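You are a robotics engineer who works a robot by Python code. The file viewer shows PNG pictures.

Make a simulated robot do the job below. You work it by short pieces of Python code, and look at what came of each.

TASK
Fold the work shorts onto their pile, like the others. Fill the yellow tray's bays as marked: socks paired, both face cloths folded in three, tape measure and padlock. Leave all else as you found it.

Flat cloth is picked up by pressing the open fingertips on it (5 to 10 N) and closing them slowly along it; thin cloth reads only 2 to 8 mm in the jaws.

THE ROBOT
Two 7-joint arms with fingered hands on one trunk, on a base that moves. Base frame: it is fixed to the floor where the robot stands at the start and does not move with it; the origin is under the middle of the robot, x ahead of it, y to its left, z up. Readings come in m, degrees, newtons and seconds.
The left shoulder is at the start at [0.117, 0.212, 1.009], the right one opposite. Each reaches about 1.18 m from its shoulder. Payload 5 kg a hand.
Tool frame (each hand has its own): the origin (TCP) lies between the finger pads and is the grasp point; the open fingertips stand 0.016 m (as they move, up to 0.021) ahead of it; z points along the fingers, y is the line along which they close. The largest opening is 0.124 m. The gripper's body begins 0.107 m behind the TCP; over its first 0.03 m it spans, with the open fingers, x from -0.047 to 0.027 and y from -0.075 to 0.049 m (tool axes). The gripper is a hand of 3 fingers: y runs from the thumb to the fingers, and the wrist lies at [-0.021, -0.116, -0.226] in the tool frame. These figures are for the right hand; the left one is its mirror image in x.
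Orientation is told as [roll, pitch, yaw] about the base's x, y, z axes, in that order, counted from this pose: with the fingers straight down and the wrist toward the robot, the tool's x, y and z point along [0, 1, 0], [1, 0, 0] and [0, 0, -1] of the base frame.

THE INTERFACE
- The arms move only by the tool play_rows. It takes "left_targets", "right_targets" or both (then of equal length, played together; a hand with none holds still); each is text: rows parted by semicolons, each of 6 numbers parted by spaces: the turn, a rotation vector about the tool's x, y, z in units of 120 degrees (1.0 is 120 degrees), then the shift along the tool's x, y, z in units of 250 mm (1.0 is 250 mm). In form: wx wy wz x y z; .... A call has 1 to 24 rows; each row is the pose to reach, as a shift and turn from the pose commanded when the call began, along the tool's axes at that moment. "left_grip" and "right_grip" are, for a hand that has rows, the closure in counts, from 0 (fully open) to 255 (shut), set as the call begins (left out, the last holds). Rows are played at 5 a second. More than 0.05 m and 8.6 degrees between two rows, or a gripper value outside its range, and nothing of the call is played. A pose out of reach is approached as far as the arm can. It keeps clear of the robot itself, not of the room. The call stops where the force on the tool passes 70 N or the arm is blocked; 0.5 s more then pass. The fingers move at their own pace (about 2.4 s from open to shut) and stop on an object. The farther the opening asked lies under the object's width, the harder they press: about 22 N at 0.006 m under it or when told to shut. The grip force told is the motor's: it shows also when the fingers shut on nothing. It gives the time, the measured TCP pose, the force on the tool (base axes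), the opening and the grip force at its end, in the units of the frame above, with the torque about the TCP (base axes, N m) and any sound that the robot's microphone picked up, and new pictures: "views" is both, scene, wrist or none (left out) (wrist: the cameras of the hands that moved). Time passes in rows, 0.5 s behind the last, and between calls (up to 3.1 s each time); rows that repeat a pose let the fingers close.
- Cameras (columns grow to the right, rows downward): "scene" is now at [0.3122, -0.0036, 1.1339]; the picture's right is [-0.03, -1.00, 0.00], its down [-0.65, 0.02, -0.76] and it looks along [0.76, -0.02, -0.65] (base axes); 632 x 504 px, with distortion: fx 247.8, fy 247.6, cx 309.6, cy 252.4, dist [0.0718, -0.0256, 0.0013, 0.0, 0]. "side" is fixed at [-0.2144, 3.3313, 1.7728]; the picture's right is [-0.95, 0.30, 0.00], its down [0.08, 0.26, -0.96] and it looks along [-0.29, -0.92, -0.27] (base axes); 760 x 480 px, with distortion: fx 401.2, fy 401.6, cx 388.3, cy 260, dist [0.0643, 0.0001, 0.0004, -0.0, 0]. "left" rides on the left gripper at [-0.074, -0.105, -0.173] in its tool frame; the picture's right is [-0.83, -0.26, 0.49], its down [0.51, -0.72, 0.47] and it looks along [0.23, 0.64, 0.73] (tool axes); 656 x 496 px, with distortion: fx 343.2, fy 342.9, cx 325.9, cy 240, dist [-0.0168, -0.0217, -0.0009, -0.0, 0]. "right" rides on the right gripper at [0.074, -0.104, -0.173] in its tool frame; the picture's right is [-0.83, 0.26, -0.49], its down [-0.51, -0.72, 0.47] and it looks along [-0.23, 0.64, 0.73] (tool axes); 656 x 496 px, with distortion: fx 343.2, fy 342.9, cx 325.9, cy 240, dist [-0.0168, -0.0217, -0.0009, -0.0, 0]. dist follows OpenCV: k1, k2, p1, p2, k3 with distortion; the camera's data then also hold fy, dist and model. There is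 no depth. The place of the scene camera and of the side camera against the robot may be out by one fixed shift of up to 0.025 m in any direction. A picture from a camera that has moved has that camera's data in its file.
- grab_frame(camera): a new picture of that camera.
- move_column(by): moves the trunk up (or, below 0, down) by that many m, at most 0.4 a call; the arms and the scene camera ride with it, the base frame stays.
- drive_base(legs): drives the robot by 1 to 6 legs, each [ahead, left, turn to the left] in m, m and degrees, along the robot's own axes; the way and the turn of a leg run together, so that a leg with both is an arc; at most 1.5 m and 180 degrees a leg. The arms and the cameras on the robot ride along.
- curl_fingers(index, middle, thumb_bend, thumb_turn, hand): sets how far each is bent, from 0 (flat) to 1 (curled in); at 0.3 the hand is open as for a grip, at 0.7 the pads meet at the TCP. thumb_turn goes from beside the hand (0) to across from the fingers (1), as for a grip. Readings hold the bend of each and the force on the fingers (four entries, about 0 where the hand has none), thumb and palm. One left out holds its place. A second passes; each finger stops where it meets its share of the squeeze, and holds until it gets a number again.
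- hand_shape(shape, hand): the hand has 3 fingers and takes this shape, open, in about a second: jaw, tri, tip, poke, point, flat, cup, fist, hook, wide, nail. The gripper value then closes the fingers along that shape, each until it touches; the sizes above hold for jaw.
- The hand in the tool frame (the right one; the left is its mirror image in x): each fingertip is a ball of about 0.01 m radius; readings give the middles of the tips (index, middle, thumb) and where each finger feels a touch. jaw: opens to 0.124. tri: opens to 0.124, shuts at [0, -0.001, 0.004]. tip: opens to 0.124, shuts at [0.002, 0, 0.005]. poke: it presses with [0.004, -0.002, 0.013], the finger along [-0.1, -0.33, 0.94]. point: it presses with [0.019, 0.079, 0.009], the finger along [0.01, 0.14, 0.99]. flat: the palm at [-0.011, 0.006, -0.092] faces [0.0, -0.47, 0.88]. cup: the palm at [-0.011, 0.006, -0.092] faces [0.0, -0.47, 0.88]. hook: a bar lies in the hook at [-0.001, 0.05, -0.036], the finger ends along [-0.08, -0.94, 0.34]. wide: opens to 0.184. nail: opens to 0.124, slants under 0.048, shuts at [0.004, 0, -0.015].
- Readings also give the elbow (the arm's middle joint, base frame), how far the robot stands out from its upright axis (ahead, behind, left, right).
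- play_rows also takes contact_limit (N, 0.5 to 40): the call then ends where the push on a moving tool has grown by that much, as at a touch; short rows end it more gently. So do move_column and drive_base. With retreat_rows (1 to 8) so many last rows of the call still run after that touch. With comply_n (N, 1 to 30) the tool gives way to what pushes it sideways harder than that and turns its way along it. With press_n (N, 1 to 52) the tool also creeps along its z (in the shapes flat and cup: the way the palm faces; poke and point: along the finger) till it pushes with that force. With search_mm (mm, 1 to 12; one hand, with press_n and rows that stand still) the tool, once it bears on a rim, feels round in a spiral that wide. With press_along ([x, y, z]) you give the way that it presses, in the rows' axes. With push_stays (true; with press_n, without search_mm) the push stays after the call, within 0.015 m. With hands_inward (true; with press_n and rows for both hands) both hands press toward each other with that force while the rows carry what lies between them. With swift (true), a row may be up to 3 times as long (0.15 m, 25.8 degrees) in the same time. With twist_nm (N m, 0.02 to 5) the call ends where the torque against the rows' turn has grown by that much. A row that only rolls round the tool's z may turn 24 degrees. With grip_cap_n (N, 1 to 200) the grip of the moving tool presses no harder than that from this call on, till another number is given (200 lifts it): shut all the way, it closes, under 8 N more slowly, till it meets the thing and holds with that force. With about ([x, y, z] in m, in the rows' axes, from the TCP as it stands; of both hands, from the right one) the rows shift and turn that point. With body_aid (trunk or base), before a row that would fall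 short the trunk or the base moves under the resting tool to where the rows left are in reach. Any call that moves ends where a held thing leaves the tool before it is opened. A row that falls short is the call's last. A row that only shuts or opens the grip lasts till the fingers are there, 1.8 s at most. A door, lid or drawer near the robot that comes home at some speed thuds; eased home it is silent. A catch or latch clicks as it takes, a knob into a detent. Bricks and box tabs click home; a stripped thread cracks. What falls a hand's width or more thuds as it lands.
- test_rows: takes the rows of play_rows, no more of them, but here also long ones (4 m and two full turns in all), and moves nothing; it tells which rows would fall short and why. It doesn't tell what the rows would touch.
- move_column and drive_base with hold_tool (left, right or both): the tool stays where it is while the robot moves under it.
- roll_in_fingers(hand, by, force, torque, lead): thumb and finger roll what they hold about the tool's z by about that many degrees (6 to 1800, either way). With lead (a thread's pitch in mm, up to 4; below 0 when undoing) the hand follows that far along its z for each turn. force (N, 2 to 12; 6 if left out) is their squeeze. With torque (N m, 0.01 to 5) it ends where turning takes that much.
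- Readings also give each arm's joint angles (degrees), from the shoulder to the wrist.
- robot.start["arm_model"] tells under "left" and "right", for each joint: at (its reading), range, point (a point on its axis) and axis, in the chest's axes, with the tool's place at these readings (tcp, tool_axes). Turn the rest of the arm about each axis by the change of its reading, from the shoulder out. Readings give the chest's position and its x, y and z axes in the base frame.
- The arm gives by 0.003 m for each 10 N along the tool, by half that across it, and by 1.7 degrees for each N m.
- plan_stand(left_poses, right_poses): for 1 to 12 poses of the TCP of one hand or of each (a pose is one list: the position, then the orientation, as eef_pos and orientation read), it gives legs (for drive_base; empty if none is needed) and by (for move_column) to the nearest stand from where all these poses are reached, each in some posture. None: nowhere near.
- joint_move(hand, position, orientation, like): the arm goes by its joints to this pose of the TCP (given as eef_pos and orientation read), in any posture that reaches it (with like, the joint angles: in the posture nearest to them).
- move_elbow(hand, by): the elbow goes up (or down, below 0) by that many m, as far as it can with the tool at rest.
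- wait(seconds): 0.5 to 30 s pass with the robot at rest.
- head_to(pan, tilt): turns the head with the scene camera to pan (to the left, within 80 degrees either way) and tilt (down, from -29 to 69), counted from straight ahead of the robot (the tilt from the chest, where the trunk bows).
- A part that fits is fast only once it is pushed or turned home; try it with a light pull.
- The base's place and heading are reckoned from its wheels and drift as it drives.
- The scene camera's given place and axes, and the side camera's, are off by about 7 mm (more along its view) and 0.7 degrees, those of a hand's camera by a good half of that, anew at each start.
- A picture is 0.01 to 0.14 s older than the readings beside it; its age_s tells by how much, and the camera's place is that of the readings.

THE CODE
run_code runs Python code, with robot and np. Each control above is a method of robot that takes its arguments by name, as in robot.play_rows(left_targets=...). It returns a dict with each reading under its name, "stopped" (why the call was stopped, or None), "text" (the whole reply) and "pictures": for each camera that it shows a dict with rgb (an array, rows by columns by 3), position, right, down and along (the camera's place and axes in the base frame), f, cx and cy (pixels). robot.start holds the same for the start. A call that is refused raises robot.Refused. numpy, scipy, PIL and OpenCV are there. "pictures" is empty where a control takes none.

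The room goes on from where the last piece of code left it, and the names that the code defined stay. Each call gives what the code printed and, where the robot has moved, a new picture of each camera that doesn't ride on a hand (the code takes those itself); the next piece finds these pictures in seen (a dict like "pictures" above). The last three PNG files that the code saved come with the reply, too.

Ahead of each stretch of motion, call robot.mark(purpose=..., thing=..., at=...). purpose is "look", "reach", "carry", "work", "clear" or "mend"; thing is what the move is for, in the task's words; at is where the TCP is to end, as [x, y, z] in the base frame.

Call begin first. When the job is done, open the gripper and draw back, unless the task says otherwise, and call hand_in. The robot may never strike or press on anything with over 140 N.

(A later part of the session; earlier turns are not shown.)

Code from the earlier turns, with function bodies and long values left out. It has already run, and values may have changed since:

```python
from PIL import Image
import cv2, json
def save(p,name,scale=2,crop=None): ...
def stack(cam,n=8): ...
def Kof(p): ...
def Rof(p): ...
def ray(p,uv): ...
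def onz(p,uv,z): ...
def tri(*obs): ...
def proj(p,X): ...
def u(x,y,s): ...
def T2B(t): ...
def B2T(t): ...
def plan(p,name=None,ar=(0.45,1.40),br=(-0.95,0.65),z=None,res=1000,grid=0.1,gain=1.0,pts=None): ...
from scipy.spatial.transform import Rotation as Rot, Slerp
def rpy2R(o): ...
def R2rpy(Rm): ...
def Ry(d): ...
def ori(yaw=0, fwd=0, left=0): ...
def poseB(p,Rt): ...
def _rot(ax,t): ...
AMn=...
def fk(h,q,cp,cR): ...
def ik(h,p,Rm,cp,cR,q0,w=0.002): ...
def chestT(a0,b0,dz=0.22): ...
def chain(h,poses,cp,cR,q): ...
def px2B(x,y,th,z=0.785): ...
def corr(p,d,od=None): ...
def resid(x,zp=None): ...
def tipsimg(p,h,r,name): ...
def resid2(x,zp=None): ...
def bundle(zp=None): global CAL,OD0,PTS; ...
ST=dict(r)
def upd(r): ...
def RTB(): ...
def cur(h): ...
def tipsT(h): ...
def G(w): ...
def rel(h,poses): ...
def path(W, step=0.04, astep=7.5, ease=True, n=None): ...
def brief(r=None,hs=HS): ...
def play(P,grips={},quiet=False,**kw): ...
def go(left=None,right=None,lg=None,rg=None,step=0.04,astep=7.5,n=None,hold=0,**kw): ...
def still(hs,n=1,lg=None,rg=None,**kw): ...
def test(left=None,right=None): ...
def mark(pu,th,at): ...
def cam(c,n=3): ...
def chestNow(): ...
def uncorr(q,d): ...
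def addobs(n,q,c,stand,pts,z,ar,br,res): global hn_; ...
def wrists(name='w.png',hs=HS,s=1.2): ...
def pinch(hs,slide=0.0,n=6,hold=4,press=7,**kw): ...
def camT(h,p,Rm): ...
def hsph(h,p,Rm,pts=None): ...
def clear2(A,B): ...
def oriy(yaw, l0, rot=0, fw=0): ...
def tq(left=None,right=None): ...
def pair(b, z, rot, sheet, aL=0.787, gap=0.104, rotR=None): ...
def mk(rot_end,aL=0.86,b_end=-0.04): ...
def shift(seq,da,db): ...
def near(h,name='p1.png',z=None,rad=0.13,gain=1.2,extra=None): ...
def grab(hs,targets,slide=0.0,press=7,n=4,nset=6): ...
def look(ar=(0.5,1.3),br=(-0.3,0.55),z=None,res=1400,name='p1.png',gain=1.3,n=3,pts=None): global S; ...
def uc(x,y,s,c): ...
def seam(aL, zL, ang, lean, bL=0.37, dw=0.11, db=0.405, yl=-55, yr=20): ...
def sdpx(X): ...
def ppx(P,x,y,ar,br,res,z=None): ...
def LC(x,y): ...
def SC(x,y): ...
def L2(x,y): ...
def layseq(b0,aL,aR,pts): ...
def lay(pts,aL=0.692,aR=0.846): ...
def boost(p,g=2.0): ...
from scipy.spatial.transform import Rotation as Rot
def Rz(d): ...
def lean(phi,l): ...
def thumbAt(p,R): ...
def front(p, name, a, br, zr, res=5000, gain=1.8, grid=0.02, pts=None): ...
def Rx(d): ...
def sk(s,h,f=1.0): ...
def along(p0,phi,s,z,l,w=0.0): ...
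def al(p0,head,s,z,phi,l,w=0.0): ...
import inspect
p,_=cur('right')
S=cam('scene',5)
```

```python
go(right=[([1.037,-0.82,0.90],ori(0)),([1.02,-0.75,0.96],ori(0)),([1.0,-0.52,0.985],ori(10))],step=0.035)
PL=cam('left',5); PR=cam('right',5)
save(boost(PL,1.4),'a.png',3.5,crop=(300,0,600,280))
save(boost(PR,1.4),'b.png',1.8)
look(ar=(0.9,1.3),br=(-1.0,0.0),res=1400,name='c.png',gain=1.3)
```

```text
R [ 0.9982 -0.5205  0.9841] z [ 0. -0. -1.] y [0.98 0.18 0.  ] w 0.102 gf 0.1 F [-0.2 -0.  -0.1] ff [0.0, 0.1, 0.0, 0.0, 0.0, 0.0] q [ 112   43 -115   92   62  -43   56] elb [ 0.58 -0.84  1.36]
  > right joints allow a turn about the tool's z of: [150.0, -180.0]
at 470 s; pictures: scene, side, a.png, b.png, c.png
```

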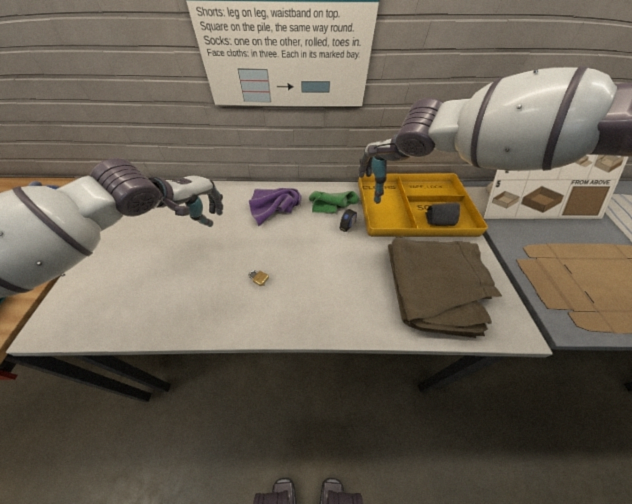

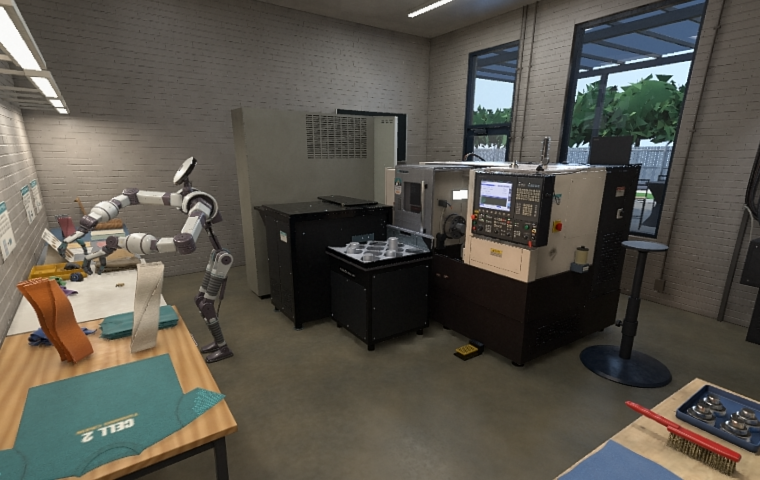

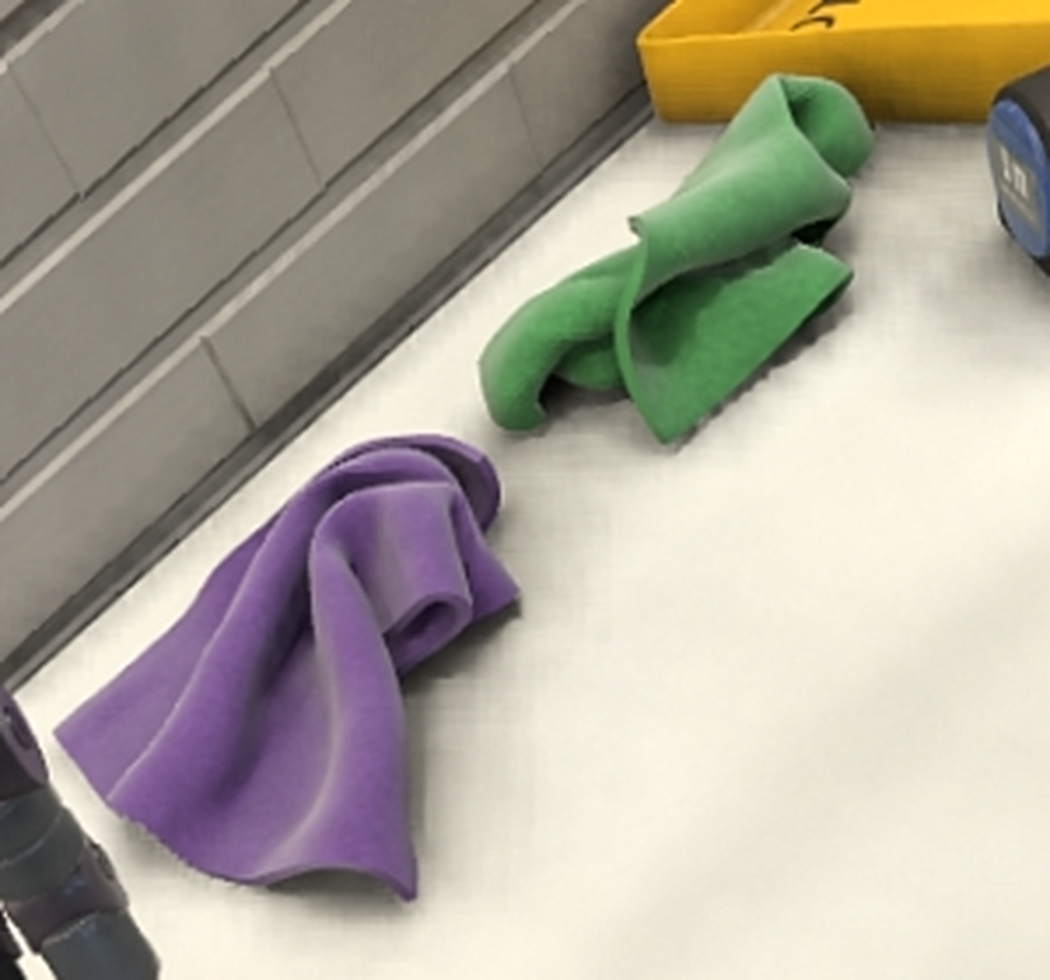

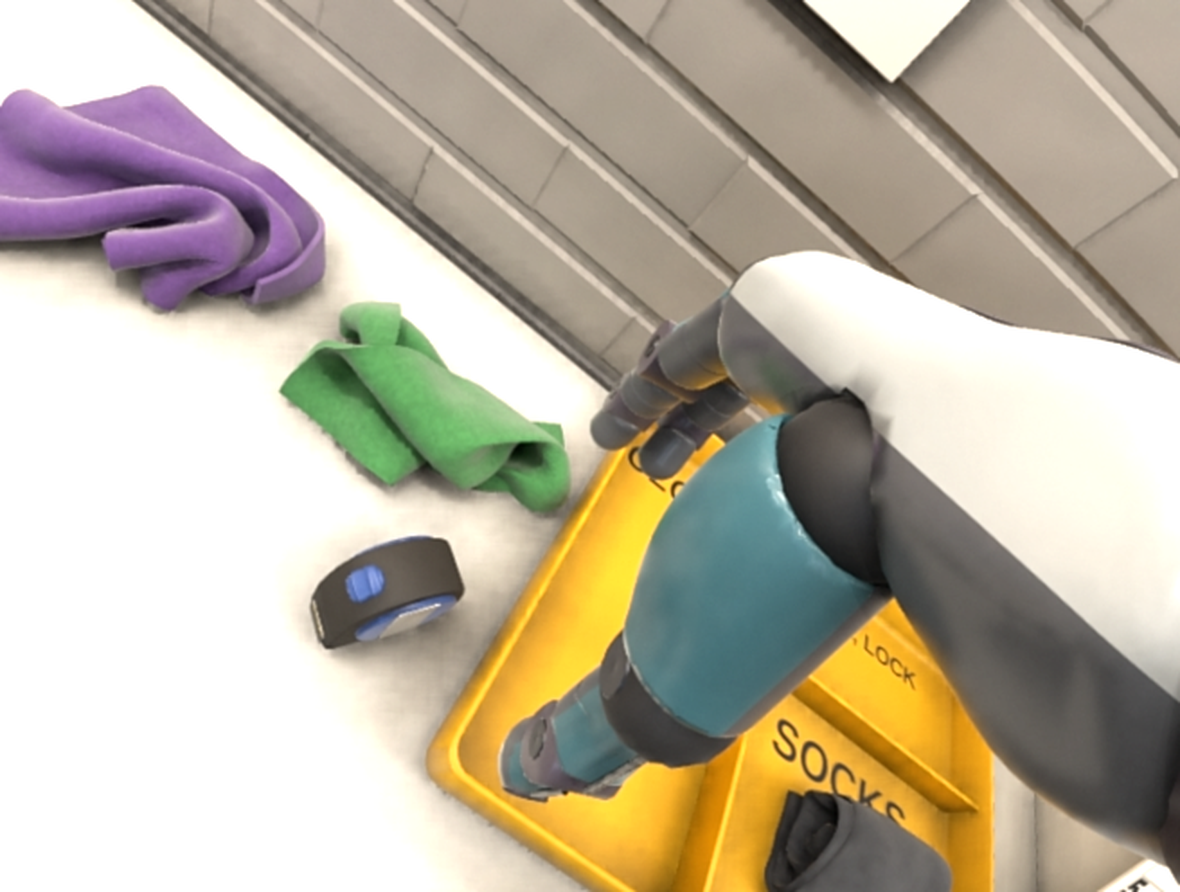

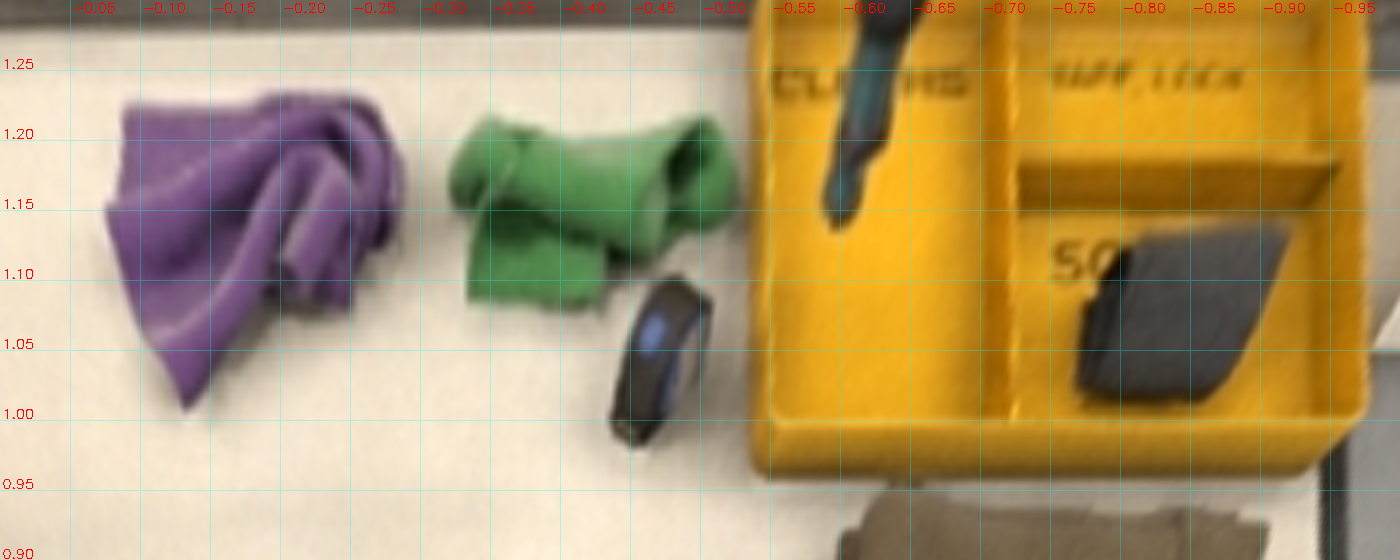

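```python
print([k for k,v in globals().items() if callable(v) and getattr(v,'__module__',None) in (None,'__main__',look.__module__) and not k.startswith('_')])
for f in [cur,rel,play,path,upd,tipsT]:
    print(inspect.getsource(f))
a=plan(PL,None,ar=(0.97,1.28),br=(-0.56,-0.04),res=2600,grid=0.025,z=0.812,gain=1.4)
b=plan(PR,None,ar=(0.97,1.28),br=(-0.56,-0.04),res=2600,grid=0.025,z=0.803,gain=1.4)
Image.fromarray(a).save('a.png'); Image.fromarray(b).save('b.png')
S=cam('scene',8); save(boost(S,1.3),'c.png',7,crop=(200,45,380,112))
```

```text
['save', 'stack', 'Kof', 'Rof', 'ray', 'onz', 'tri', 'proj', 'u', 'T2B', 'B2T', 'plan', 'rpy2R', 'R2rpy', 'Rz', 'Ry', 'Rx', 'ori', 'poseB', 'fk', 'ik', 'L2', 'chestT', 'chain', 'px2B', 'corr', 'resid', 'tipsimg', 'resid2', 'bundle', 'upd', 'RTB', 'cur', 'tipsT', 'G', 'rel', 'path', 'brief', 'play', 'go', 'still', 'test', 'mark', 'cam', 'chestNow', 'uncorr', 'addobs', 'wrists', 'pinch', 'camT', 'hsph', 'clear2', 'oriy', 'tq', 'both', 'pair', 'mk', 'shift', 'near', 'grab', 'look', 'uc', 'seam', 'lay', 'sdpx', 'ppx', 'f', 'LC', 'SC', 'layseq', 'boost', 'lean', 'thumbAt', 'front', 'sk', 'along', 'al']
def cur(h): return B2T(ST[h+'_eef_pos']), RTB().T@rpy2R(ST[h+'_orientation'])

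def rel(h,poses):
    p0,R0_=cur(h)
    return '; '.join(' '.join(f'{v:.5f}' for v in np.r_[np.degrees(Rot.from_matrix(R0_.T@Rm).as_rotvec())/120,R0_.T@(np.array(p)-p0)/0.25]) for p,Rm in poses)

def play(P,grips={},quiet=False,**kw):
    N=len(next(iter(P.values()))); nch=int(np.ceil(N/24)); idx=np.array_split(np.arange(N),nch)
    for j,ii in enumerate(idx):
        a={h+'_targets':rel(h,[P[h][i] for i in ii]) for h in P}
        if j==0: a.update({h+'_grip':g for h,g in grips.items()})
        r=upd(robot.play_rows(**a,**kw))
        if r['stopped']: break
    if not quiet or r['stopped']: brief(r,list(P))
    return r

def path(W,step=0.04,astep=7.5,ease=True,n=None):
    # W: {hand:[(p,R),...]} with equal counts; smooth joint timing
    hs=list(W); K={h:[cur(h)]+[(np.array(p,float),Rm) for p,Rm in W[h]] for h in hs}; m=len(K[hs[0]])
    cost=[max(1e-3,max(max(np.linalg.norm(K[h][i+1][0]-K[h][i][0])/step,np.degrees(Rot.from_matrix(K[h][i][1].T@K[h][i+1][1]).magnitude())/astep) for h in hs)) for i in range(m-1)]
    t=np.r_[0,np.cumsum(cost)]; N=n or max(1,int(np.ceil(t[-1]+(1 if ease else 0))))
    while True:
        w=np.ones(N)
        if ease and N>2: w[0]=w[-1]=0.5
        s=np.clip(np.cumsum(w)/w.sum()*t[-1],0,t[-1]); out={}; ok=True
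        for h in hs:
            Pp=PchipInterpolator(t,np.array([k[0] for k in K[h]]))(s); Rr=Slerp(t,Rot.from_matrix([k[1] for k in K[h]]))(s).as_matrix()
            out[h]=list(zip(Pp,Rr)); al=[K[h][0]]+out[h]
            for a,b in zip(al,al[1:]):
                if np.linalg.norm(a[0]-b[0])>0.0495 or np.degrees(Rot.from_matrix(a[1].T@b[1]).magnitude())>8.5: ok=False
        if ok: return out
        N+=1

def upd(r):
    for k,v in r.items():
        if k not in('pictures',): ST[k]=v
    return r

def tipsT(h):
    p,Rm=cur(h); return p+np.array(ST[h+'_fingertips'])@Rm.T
at 470 s; pictures: a.png, b.png, c.png
```

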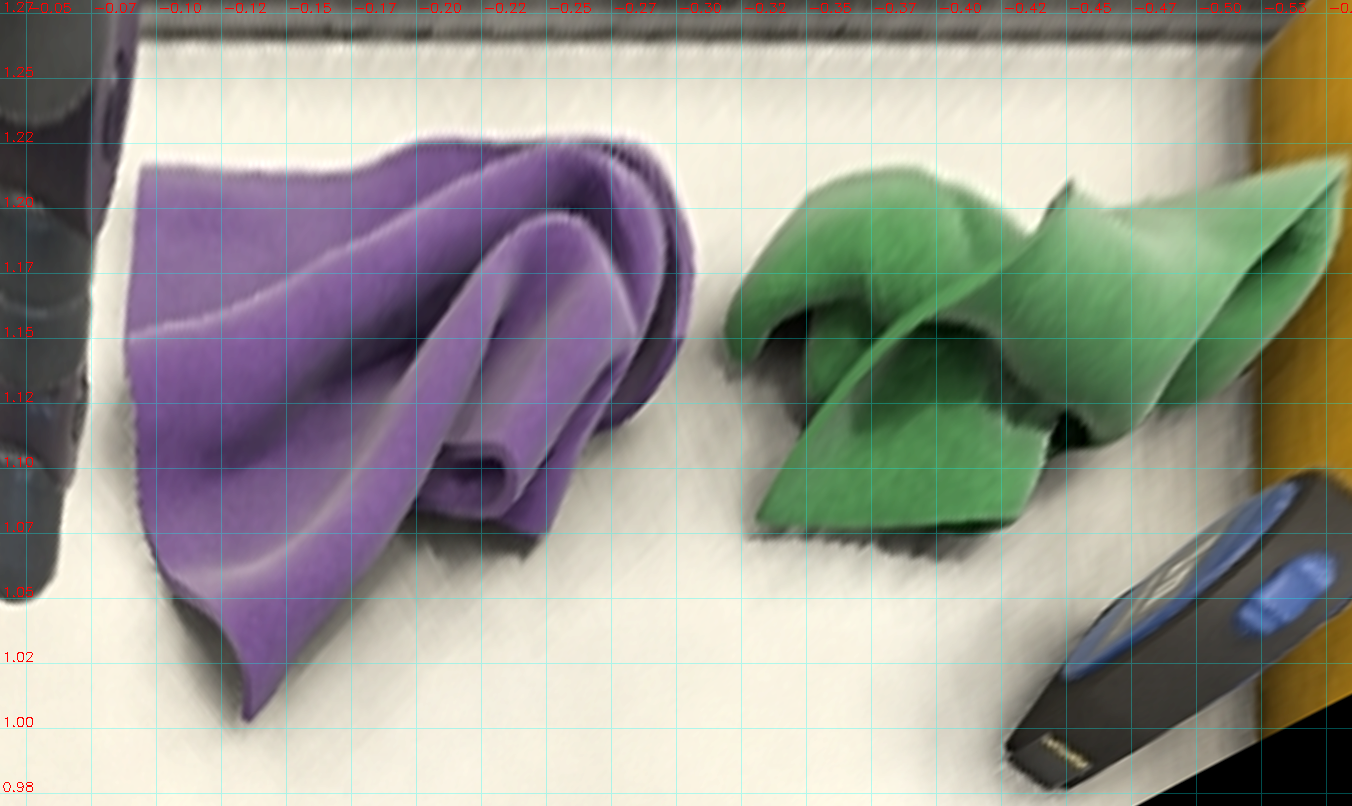

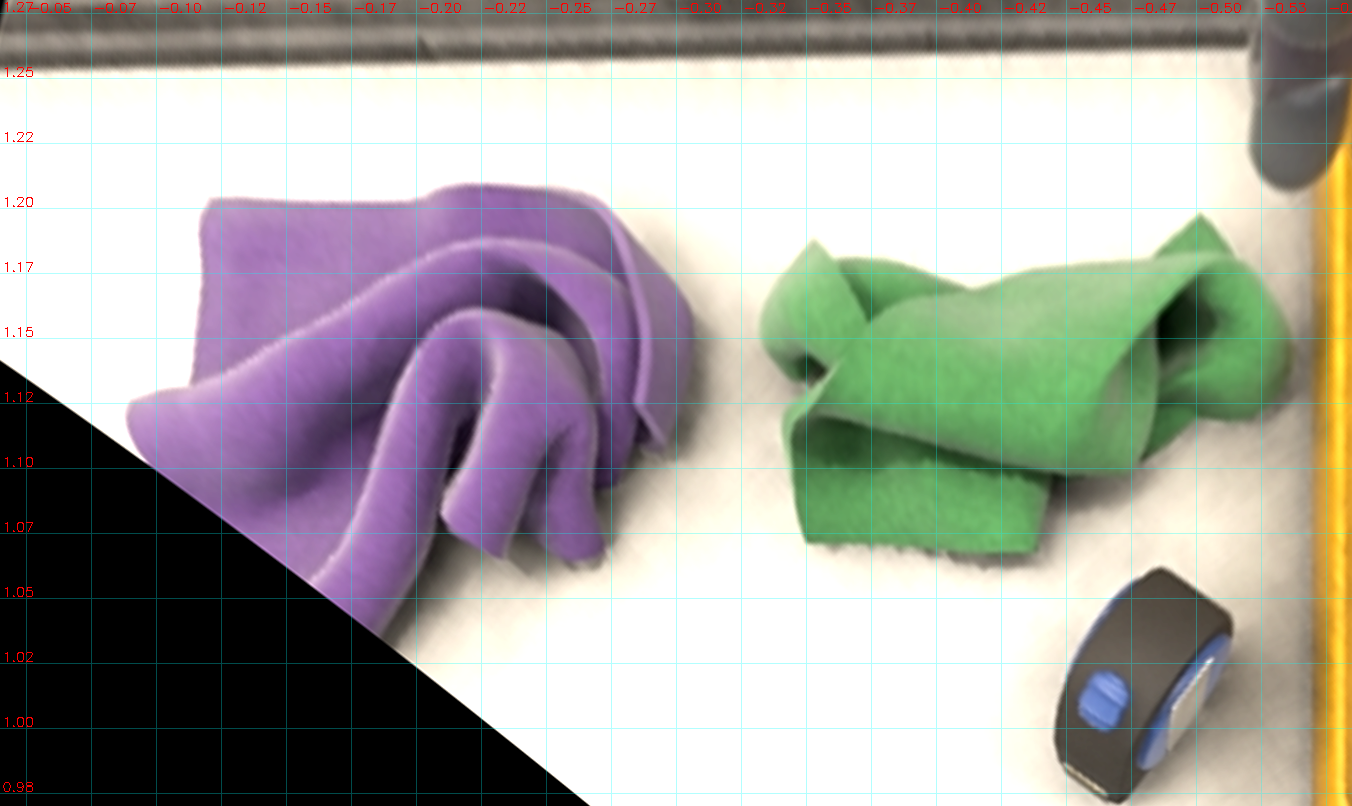

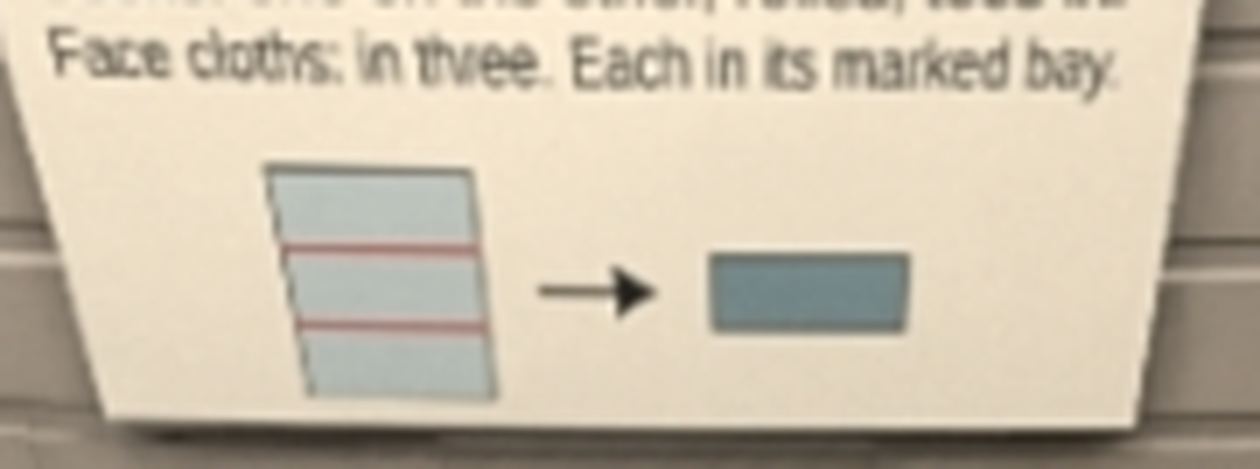

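```python
front(S,'a.png',1.283,(-0.50,0.0),(0.98,1.35))
def stand(left=None,right=None):
    a={h+'_poses':[list(map(float,np.r_[T2B(np.array(p,float)),R2rpy(RTB()@Rm)])) for p,Rm in w] for h,w in (('left',left),('right',right)) if w}
    r=robot.plan_stand(**a); return r.get('legs'),r.get('by')
print(stand(left=[([1.19,-0.12,0.82],lean(-90,0))],right=[([1.045,-0.135,0.81],lean(0,0))]))
print(stand(left=[([1.19,-0.12,0.82],lean(-45,0))],right=[([1.045,-0.135,0.81],lean(0,0))]))
print(stand(left=[([1.19,-0.12,0.82],lean(-45,0))],right=[([1.045,-0.135,0.81],lean(-45,0))]))
print(stand(left=[([1.19,-0.62,0.82],lean(-90,0))],right=[([0.99,-0.62,0.81],lean(0,0))]))
print(stand(left=[([1.19,-0.62,0.82],lean(-50,0))],right=[([0.99,-0.62,0.81],lean(0,0))]))
print(stand(right=[([1.19,-0.62,0.82],lean(90,0))],left=[([0.99,-0.62,0.81],lean(0,0))]))
print(stand(right=[([1.19,-0.62,0.82],lean(50,0))],left=[([0.99,-0.62,0.81],lean(0,0))]))
print({k:ST[k] for k in ST if 'stand' in k or 'out' in k or 'base' in k})
```

```text
([[0.225, 0.0, 0.0]], -0.2)
([[0.15, 0.0, 0.0]], -0.2)
([[0.15, 0.0, 0.0]], -0.2)
([[0.375, -0.15, 0.0]], 0.0)
([[0.225, -0.15, 0.0]], -0.1)
([[0.3, 0.0, 0.0]], -0.1)
([[0.225, 0.0, 0.0]], -0.1)
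{'stands out': [0.93, 0.26, 0.7, 0.61], "left joints allow a turn about the tool's z of": [190.0, -90.0], "right joints allow a turn about the tool's z of": [150.0, -180.0]}
at 470 s; pictures: scene, side
```

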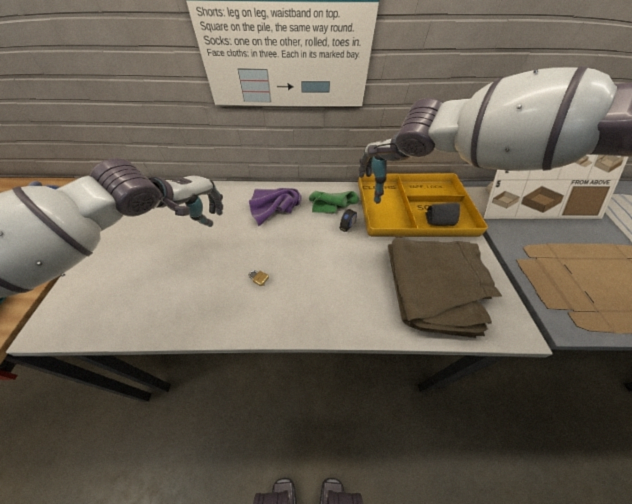

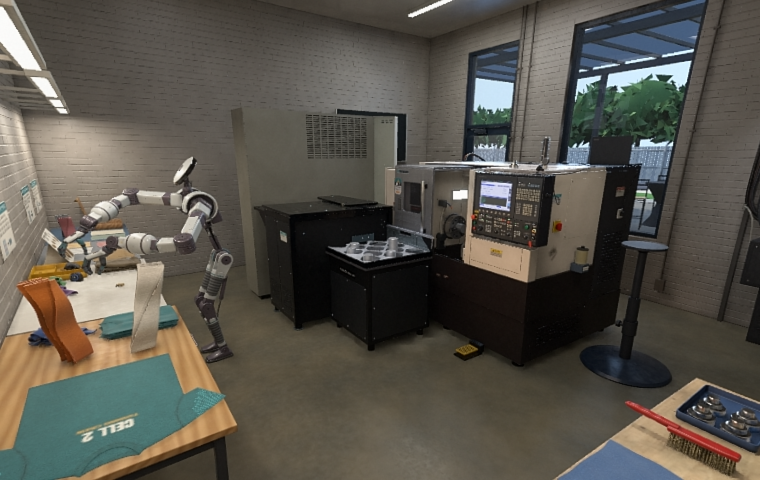

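```python
front(S,'d.png',1.283,(-0.50,0.05),(0.98,1.35),res=1800,gain=1.3)
```

```text
at 470 s; pictures: d.png
```

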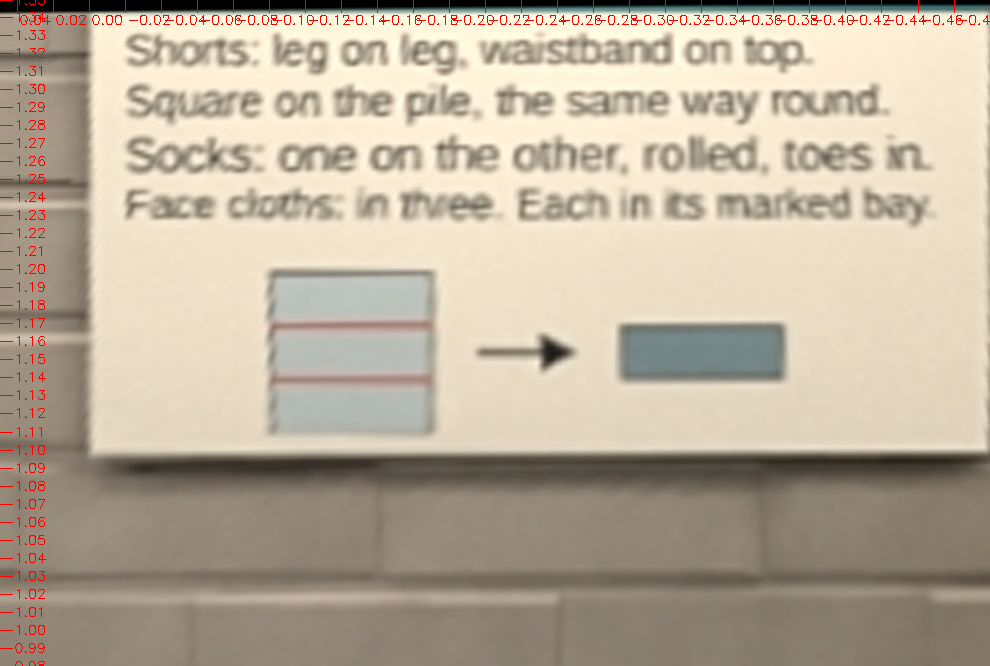

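```python
print(AMn['right']['rng'], AMn['left']['rng'])
SD=robot.grab_frame(camera='side')['pictures']['side']
def sideplan(P,b,name,ar=(-0.2,0.9),zr=(0,1.5),res=700,gain=2.5):
    W=int((ar[1]-ar[0])*res);H=int((zr[1]-zr[0])*res)
    aa,zz=np.meshgrid(ar[1]-np.arange(W)/res,zr[1]-np.arange(H)/res)
    X=T2B(np.stack([aa,np.full_like(aa,b),zz],-1))
    uv=proj(P,X).reshape(H,W,2).astype(np.float32)
    im=cv2.remap(np.ascontiguousarray(P['rgb']),uv[...,0],uv[...,1],cv2.INTER_CUBIC)
    im=np.clip(im.astype(float)*gain,0,255).astype(np.uint8).copy()
    for a in np.arange(np.ceil(ar[0]/0.1)*0.1,ar[1],0.1):
        x=int((ar[1]-a)*res); cv2.line(im,(x,0),(x,H),(0,255,255),1); cv2.putText(im,'%.1f'%a,(x+2,14),0,0.45,(255,0,0),1)
    y=int((zr[1]-0.797)*res); cv2.line(im,(0,y),(W,y),(255,0,0),1)
    Image.fromarray(im).save(name)
sideplan(SD,-0.25,'d.png')
```

```text
[[ -66.  170.]
 [ -23.  147.]
 [-147.  147.]
 [   2.  144.]
 [-164.  164.]
 [-115.  115.]
 [-172.  172.]] [[ -66.  170.]
 [ -23.  147.]
 [-147.  147.]
 [   2.  144.]
 [-164.  164.]
 [-115.  115.]
 [-172.  172.]]
at 470 s; pictures: d.png
```

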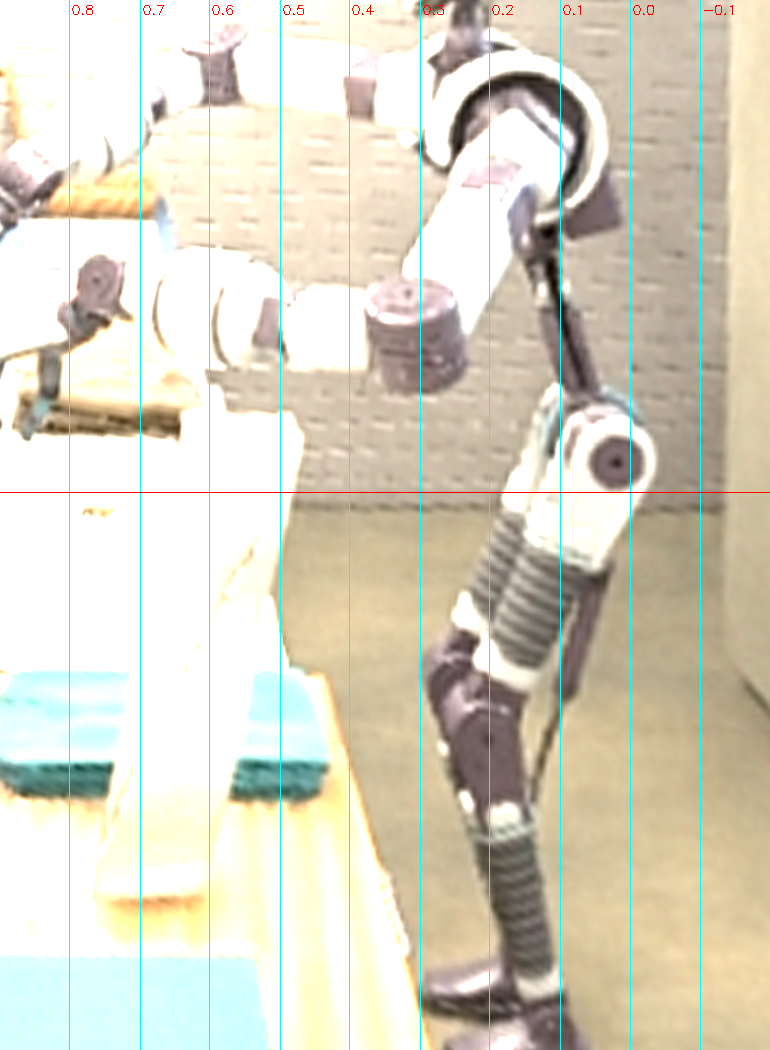

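```python
cp0,cR0=chestNow(); print(cp0)
def seq(h,poses,da=0,db=0,q0=None):
    q=np.array(ST[h+'_joints'] if q0 is None else q0,float) if (h+'_joints') in ST or q0 is not None else None
    out=[]
    pp,RR=cur(h); pp=pp+np.array([da,db,0])
    for p,Rm in poses:
        sl=Slerp([0,1],Rot.from_matrix([RR,Rm]))
        for t in (0.25,0.5,0.75,1):
            q,e,ea,pts=ik(h,pp+(np.array(p)-pp)*t,sl(t).as_matrix(),cp0+np.array([da,db,0]),cR0,q)
        pp,RR=np.array(p,float),Rm
        out.append(f'{np.round(p,2)} e={e*1000:.0f}mm {ea:.0f}deg q={q.round().astype(int)}')
    return '\n'.join(out)
print([k for k in ST if k.startswith('left')])
```

```text
[ 0.1879 -0.3247  1.3418]
['left_eef_pos', 'left_orientation', 'left_contact_force', 'left_ft_torque', 'left_width', 'left_finger_force', 'left_shape', 'left_bend', 'left_finger forces', 'left_fingertips', 'left_joint angles', 'left_elbow', "left joints allow a turn about the tool's z of", 'left_mean force', 'left_touch']
at 470 s; pictures: none, as the robot has not moved
```

```python
def seq(h,poses,da=0,db=0,q0=None):
    q=np.array(ST[h+'_joint angles'] if q0 is None else q0,float)
    out=[]; cp0,cR0=chestNow()
    pp,RR=cur(h)
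    for p,Rm in poses:
        sl=Slerp([0,1],Rot.from_matrix([RR,Rm]))
        for t in (0.25,0.5,0.75,1):
            q,e,ea,pts=ik(h,pp+(np.array(p)-pp)*t,sl(t).as_matrix(),cp0+np.array([da,db,0]),cR0,q)
        pp,RR=np.array(p,float),Rm
        out.append(f'{np.round(p,2)} e={e*1000:.0f}mm {ea:.0f}deg q={q.round().astype(int)} elb={pts[3].round(2)}')
    return '\n'.join(out)
LS=[([1.187,-0.122,0.821],lean(-85,0)),([0.93,-0.27,1.10],lean(0,0)),([0.68,-0.27,0.821],lean(0,0)),([0.81,-0.27,0.84],lean(0,-40)),([0.88,-0.27,0.821],lean(0,0)),([0.76,-0.27,0.85],lean(0,40)),([0.78,-0.29,0.83],lean(-105,0)),([1.015,-0.625,0.83],lean(-15,0))]
RS=[([1.043,-0.147,0.811],lean(-50,0)),([0.93,-0.48,1.09],lean(0,0)),([0.68,-0.48,0.811],lean(0,0)),([0.81,-0.48,0.83],lean(0,-40)),([0.88,-0.48,0.811],lean(0,0)),([0.76,-0.48,0.84],lean(0,40)),([0.78,-0.46,0.82],lean(-15,0)),([1.18,-0.625,0.82],lean(75,0))]
for da in (0.13,0.16):
    print('da',da); print(seq('left',LS,da)); print(seq('right',RS,da))
```

```text
da 0.13
[ 1.19 -0.12  0.82] e=0mm 0deg q=[ 81  16 -55  24  93 -76 -90] elb=[ 0.77 -0.01  1.15]
[ 0.93 -0.27  1.1 ] e=0mm 0deg q=[  67   30  -46  124   33 -109   58] elb=[0.69 0.1  1.09]
[ 0.68 -0.27  0.82] e=0mm 0deg q=[ 35  42 -70 139  -4 -94  75] elb=[0.47 0.18 0.98]
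[ 0.81 -0.27  0.84] e=0mm 0deg q=[  51   29  -52  108   49 -106   57] elb=[0.6 0.1 1. ]
[ 0.88 -0.27  0.82] e=0mm 0deg q=[ 46  35 -59 118  11 -84  64] elb=[0.56 0.14 0.99]
[ 0.76 -0.27  0.85] e=0mm 0deg q=[ 27  42 -74 130 -55 -79  85] elb=[0.42 0.18 0.97]
[ 0.78 -0.29  0.83] e=0mm 0deg q=[  91   44 -109  112   97  -39  -49] elb=[0.69 0.2  1.23]
[ 1.01 -0.62  0.83] e=0mm 0deg q=[ 76  -2 -84  72  26 -69  65] elb=[ 0.75 -0.16  1.1 ]
[ 1.04 -0.15  0.81] e=0mm 0deg q=[  89   -6 -105   62   50  -92  126] elb=[ 0.79 -0.45  1.19]
[ 0.93 -0.48  1.09] e=0mm 0deg q=[ 116   54 -105  127   54  -72   80] elb=[ 0.64 -0.9   1.38]
[ 0.68 -0.48  0.81] e=0mm 0deg q=[  83   55 -123  141    2  -81  108] elb=[ 0.6  -0.91  1.2 ]
[ 0.81 -0.48  0.83] e=0mm 0deg q=[  97   46 -111  110   76  -67   67] elb=[ 0.68 -0.86  1.26]
[ 0.88 -0.48  0.81] e=0mm 0deg q=[  88   51 -110  120   20  -65   94] elb=[ 0.65 -0.89  1.22]
[ 0.76 -0.48  0.84] e=0mm 0deg q=[  68   53 -120  132  -47  -93  113] elb=[ 0.57 -0.9   1.13]
[ 0.78 -0.46  0.82] e=0mm 0deg q=[  75   49 -102  131   15  -89  108] elb=[ 0.62 -0.88  1.16]
[ 1.18 -0.62  0.82] e=0mm 0deg q=[ 83  27 -76  31 115 -67 -86] elb=[ 0.75 -0.73  1.17]
da 0.16
[ 1.19 -0.12  0.82] e=0mm 0deg q=[ 76  24 -56  41  94 -74 -82] elb=[0.77 0.05 1.13]
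[ 0.93 -0.27  1.1 ] e=0mm 0deg q=[  67   31  -48  128   34 -111   61] elb=[0.71 0.11 1.09]
[ 0.68 -0.27  0.82] e=0mm 0deg q=[ 35  43 -74 141  -7 -96  78] elb=[0.5  0.18 0.98]
[ 0.81 -0.27  0.84] e=0mm 0deg q=[  51   32  -54  112   50 -106   61] elb=[0.63 0.11 1.  ]
[ 0.88 -0.27  0.82] e=0mm 0deg q=[ 46  37 -62 122  10 -85  67] elb=[0.58 0.15 1.  ]
[ 0.76 -0.27  0.85] e=0mm 0deg q=[ 28  43 -79 132 -57 -82  87] elb=[0.45 0.19 0.97]
[ 0.78 -0.29  0.83] e=0mm 0deg q=[  93   45 -112  116   93  -36  -45] elb=[0.72 0.2  1.24]
[ 1.01 -0.62  0.83] e=0mm 0deg q=[ 74   0 -84  77  24 -72  67] elb=[ 0.78 -0.15  1.09]
[ 1.04 -0.15  0.81] e=0mm 0deg q=[  88   -4 -104   68   48  -95  129] elb=[ 0.82 -0.47  1.18]
[ 0.93 -0.48  1.09] e=0mm 0deg q=[ 115   56 -104  131   53  -74   82] elb=[ 0.66 -0.91  1.38]
[ 0.68 -0.48  0.81] e=1mm 0deg q=[  79   56 -122  143   -2  -83  108] elb=[ 0.62 -0.91  1.18]
[ 0.81 -0.48  0.83] e=0mm 0deg q=[  94   48 -110  114   73  -69   70] elb=[ 0.7  -0.87  1.25]
[ 0.88 -0.48  0.81] e=0mm 0deg q=[  86   52 -109  124   18  -67   95] elb=[ 0.66 -0.89  1.21]
[ 0.76 -0.48  0.84] e=0mm 0deg q=[  65   53 -121  134  -50  -96  112] elb=[ 0.59 -0.9   1.12]
[ 0.78 -0.46  0.82] e=0mm 0deg q=[  72   50 -102  134   12  -91  108] elb=[ 0.64 -0.88  1.14]
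[ 1.18 -0.62  0.82] e=0mm 0deg q=[ 81  34 -77  44 114 -63 -80] elb=[ 0.75 -0.78  1.17]
at 470 s; pictures: none, as the robot has not moved
```

```python
mark('reach','face cloths',[1.043,-0.147,0.87])
L=[([0.98,-0.06,0.94],lean(-50,5)),([1.04,-0.112,0.90],lean(-85,0))]
Rr=[([0.93,-0.33,0.95],lean(-22,0)),([0.895,-0.155,0.885],lean(-50,0))]
t=tq(left=L,right=Rr); print(t)
if 'short' not in t:
    go(left=L,right=Rr,lg=G(0.028),rg=G(0.028))
    r=upd(robot.drive_base(legs=[[0.14,0,0]])); brief(r)
    print(chestNow()[0])
    near('left','a.png',z=0.811,rad=0.1,gain=1.3); near('right','b.png',z=0.802,rad=0.1,gain=1.3)
```

```text
every row is in reach
L [ 1.0399 -0.1125  0.9003] z [ 0. -0. -1.] y [ 0.08 -1.    0.  ] w 0.0275 gf 0.0 F [0.4 0.1 0.6] ff [0.0, 0.1, 0.0, 0.1, 0.1, 0.0] q [ 87  29 -76  45 112 -71 -79] elb [0.62 0.09 1.2 ]
R [ 0.8964 -0.154   0.8871] z [-0. -0. -1.] y [ 0.64 -0.77  0.  ] w 0.0286 gf 0.0 F [-0.3 -0.4 -0.1] ff [0.1, 0.0, 0.0, 0.0, 0.1, 0.0] q [  96   -3 -105   72   56  -97  130] elb [ 0.67 -0.48  1.25]
  > left joints allow a turn about the tool's z of: [0.0, -50.0]
  > right joints allow a turn about the tool's z of: [0.0, -100.0]
L [ 1.1818 -0.1127  0.901 ] z [ 0. -0. -1.] y [ 0.09 -1.    0.  ] w 0.0275 gf 0.1 F [0.3 0.1 0.4] ff [0.0, 0.1, 0.0, 0.0, 0.1, 0.0] q [ 90  29 -86  44 120 -68 -81] elb [0.77 0.09 1.22]
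R [ 1.0377 -0.1547  0.8876] z [ 0. -0. -1.] y [ 0.64 -0.77  0.  ] w 0.0286 gf 0.1 F [-0.3 -0.1 -0.1] ff [0.0, 0.0, 0.1, 0.0, 0.0, 0.1] q [  96   -3 -105   72   56  -96  130] elb [ 0.82 -0.48  1.25]
[ 0.328  -0.3241  1.3435]
at 476 s; pictures: scene, side, a.png, b.png
```

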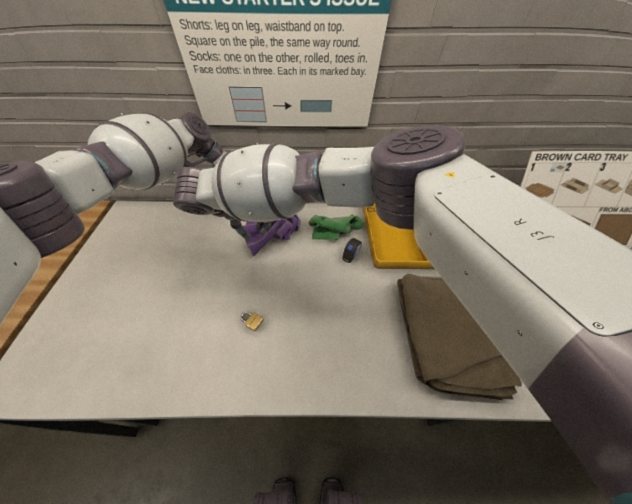

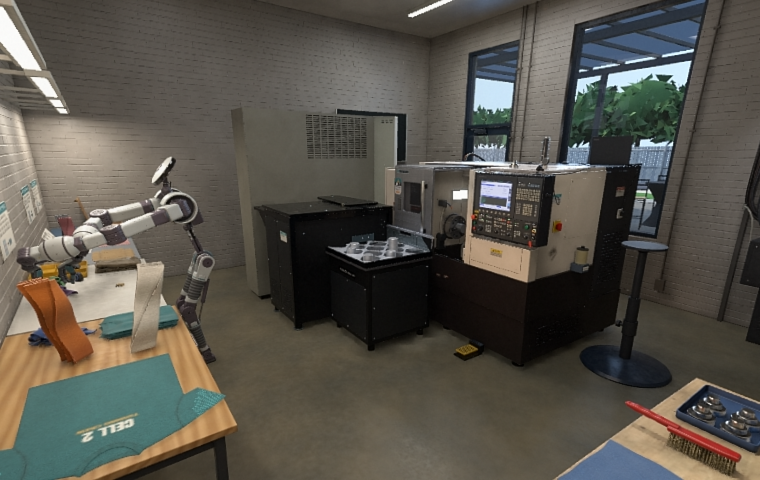

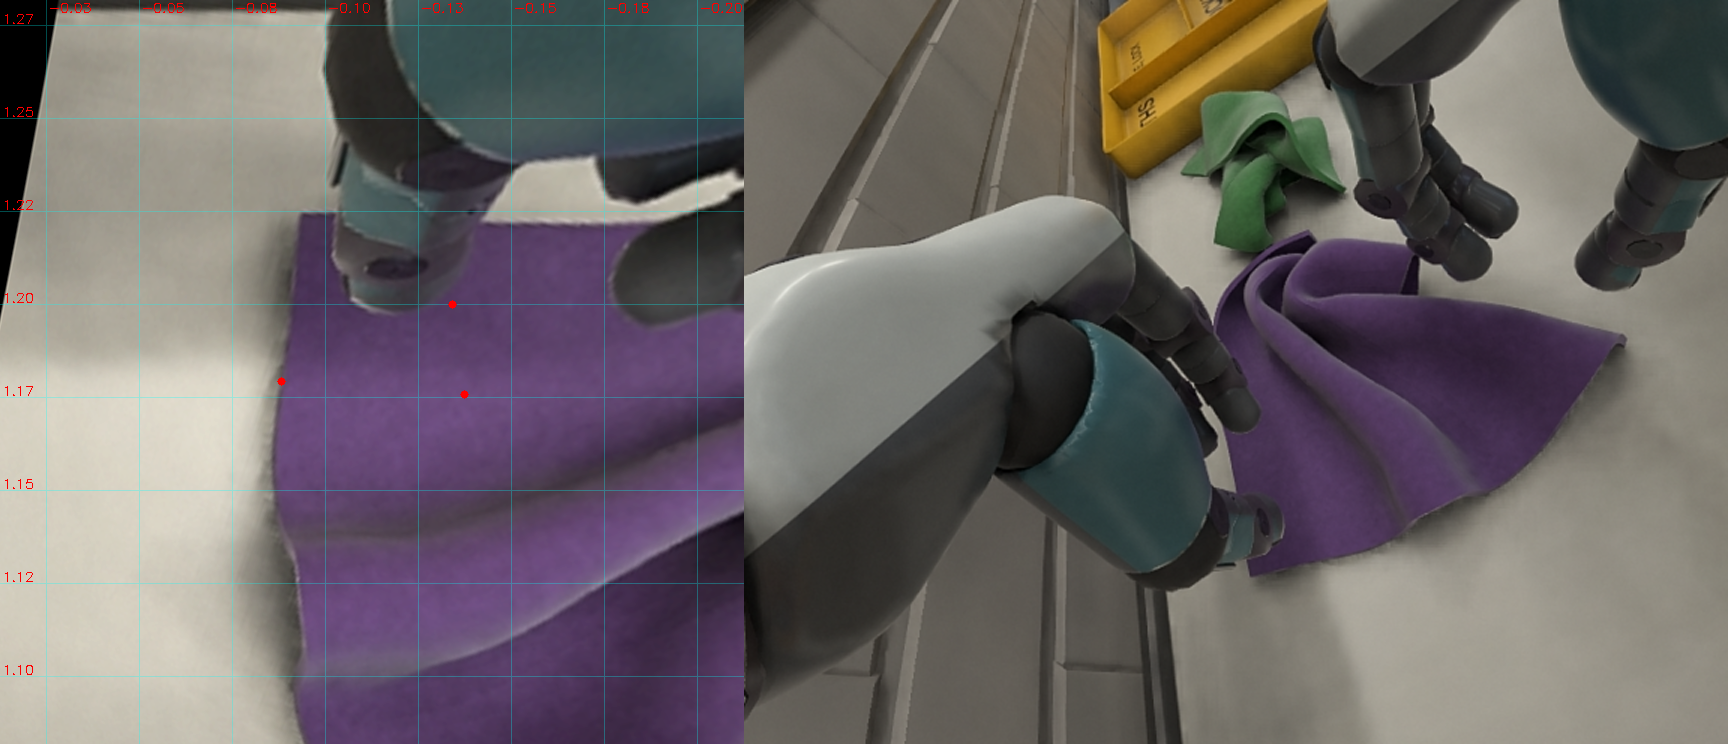

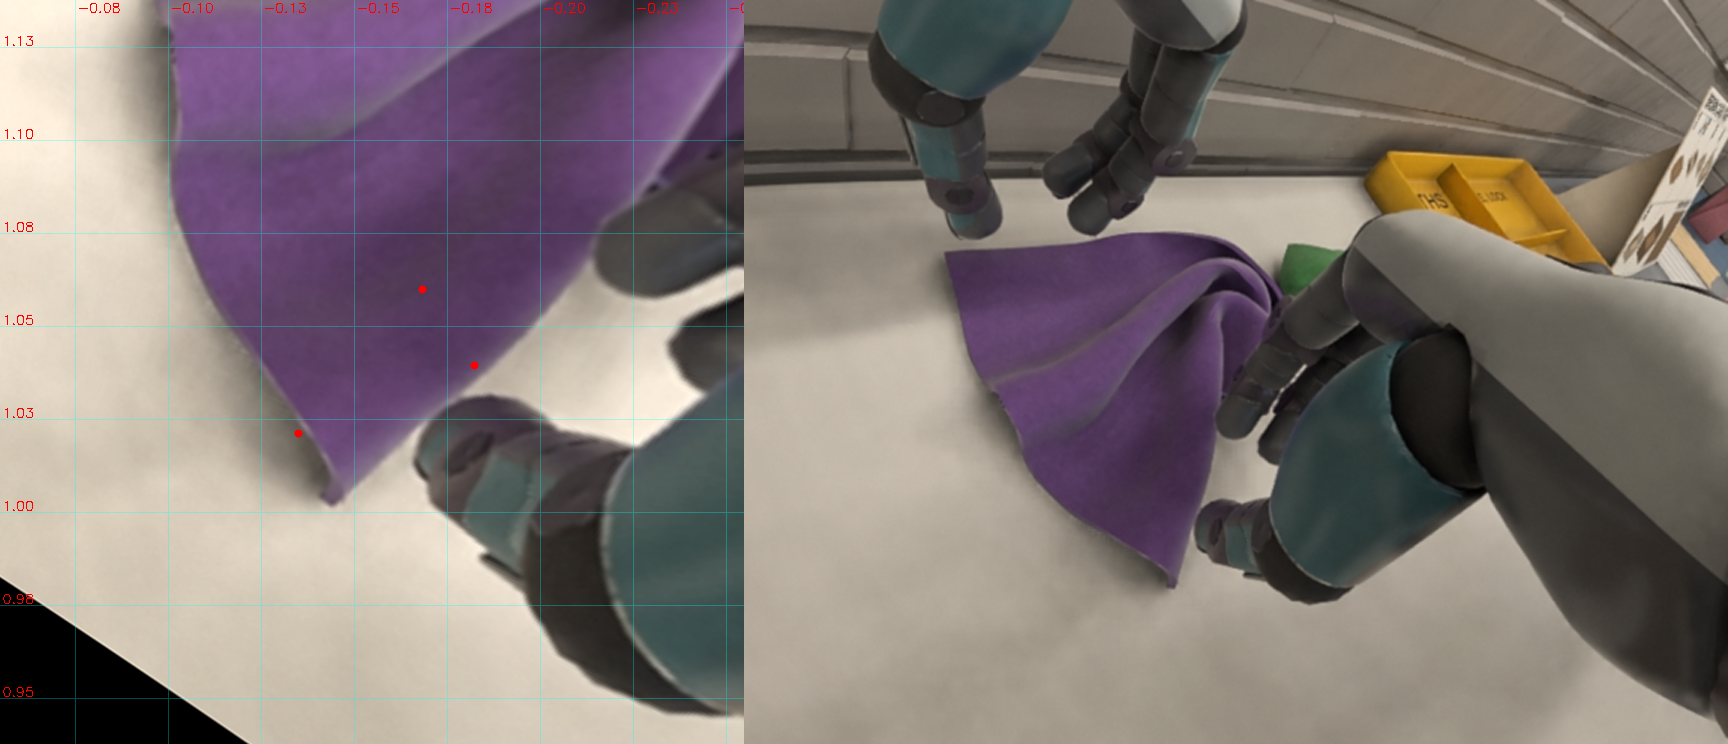

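```python
TL=([1.197,-0.1225,0.835],lean(-87,0)); TR=([1.046,-0.152,0.825],lean(-50,0))
t=tq(left=[TL,([1.197,-0.1225,0.818],lean(-87,0))],right=[TR,([1.046,-0.152,0.808],lean(-50,0))]); print(t)
if 'short' not in t:
    go(left=[TL],right=[TR],step=0.018)
    near('left','a.png',z=0.811,rad=0.07,gain=1.3); near('right','b.png',z=0.806,rad=0.07,gain=1.3)
```

```text
every row is in reach
L [ 1.1965 -0.1229  0.8349] z [-0.   -0.01 -1.  ] y [ 0.05 -1.    0.01] w 0.0275 gf 0.0 F [0.1 0.1 0.2] ff [0.0, 0.1, 0.0, 0.0, 0.0, 0.1] q [ 87  18 -84  24 122 -72 -93] elb [0.79 0.   1.19]
R [ 1.0462 -0.1517  0.8253] z [ 0. -0. -1.] y [ 0.64 -0.76  0.  ] w 0.0286 gf 0.2 F [-0.3 -0.   0.1] ff [0.0, 0.0, 0.0, 0.0, 0.0, 0.0] q [ 84  -3 -95  65  40 -98 122] elb [ 0.79 -0.47  1.16]
  > left joints allow a turn about the tool's z of: [0.0, -50.0]
  > right joints allow a turn about the tool's z of: [0.0, -110.0]
at 478 s; pictures: scene, side, a.png, b.png
```

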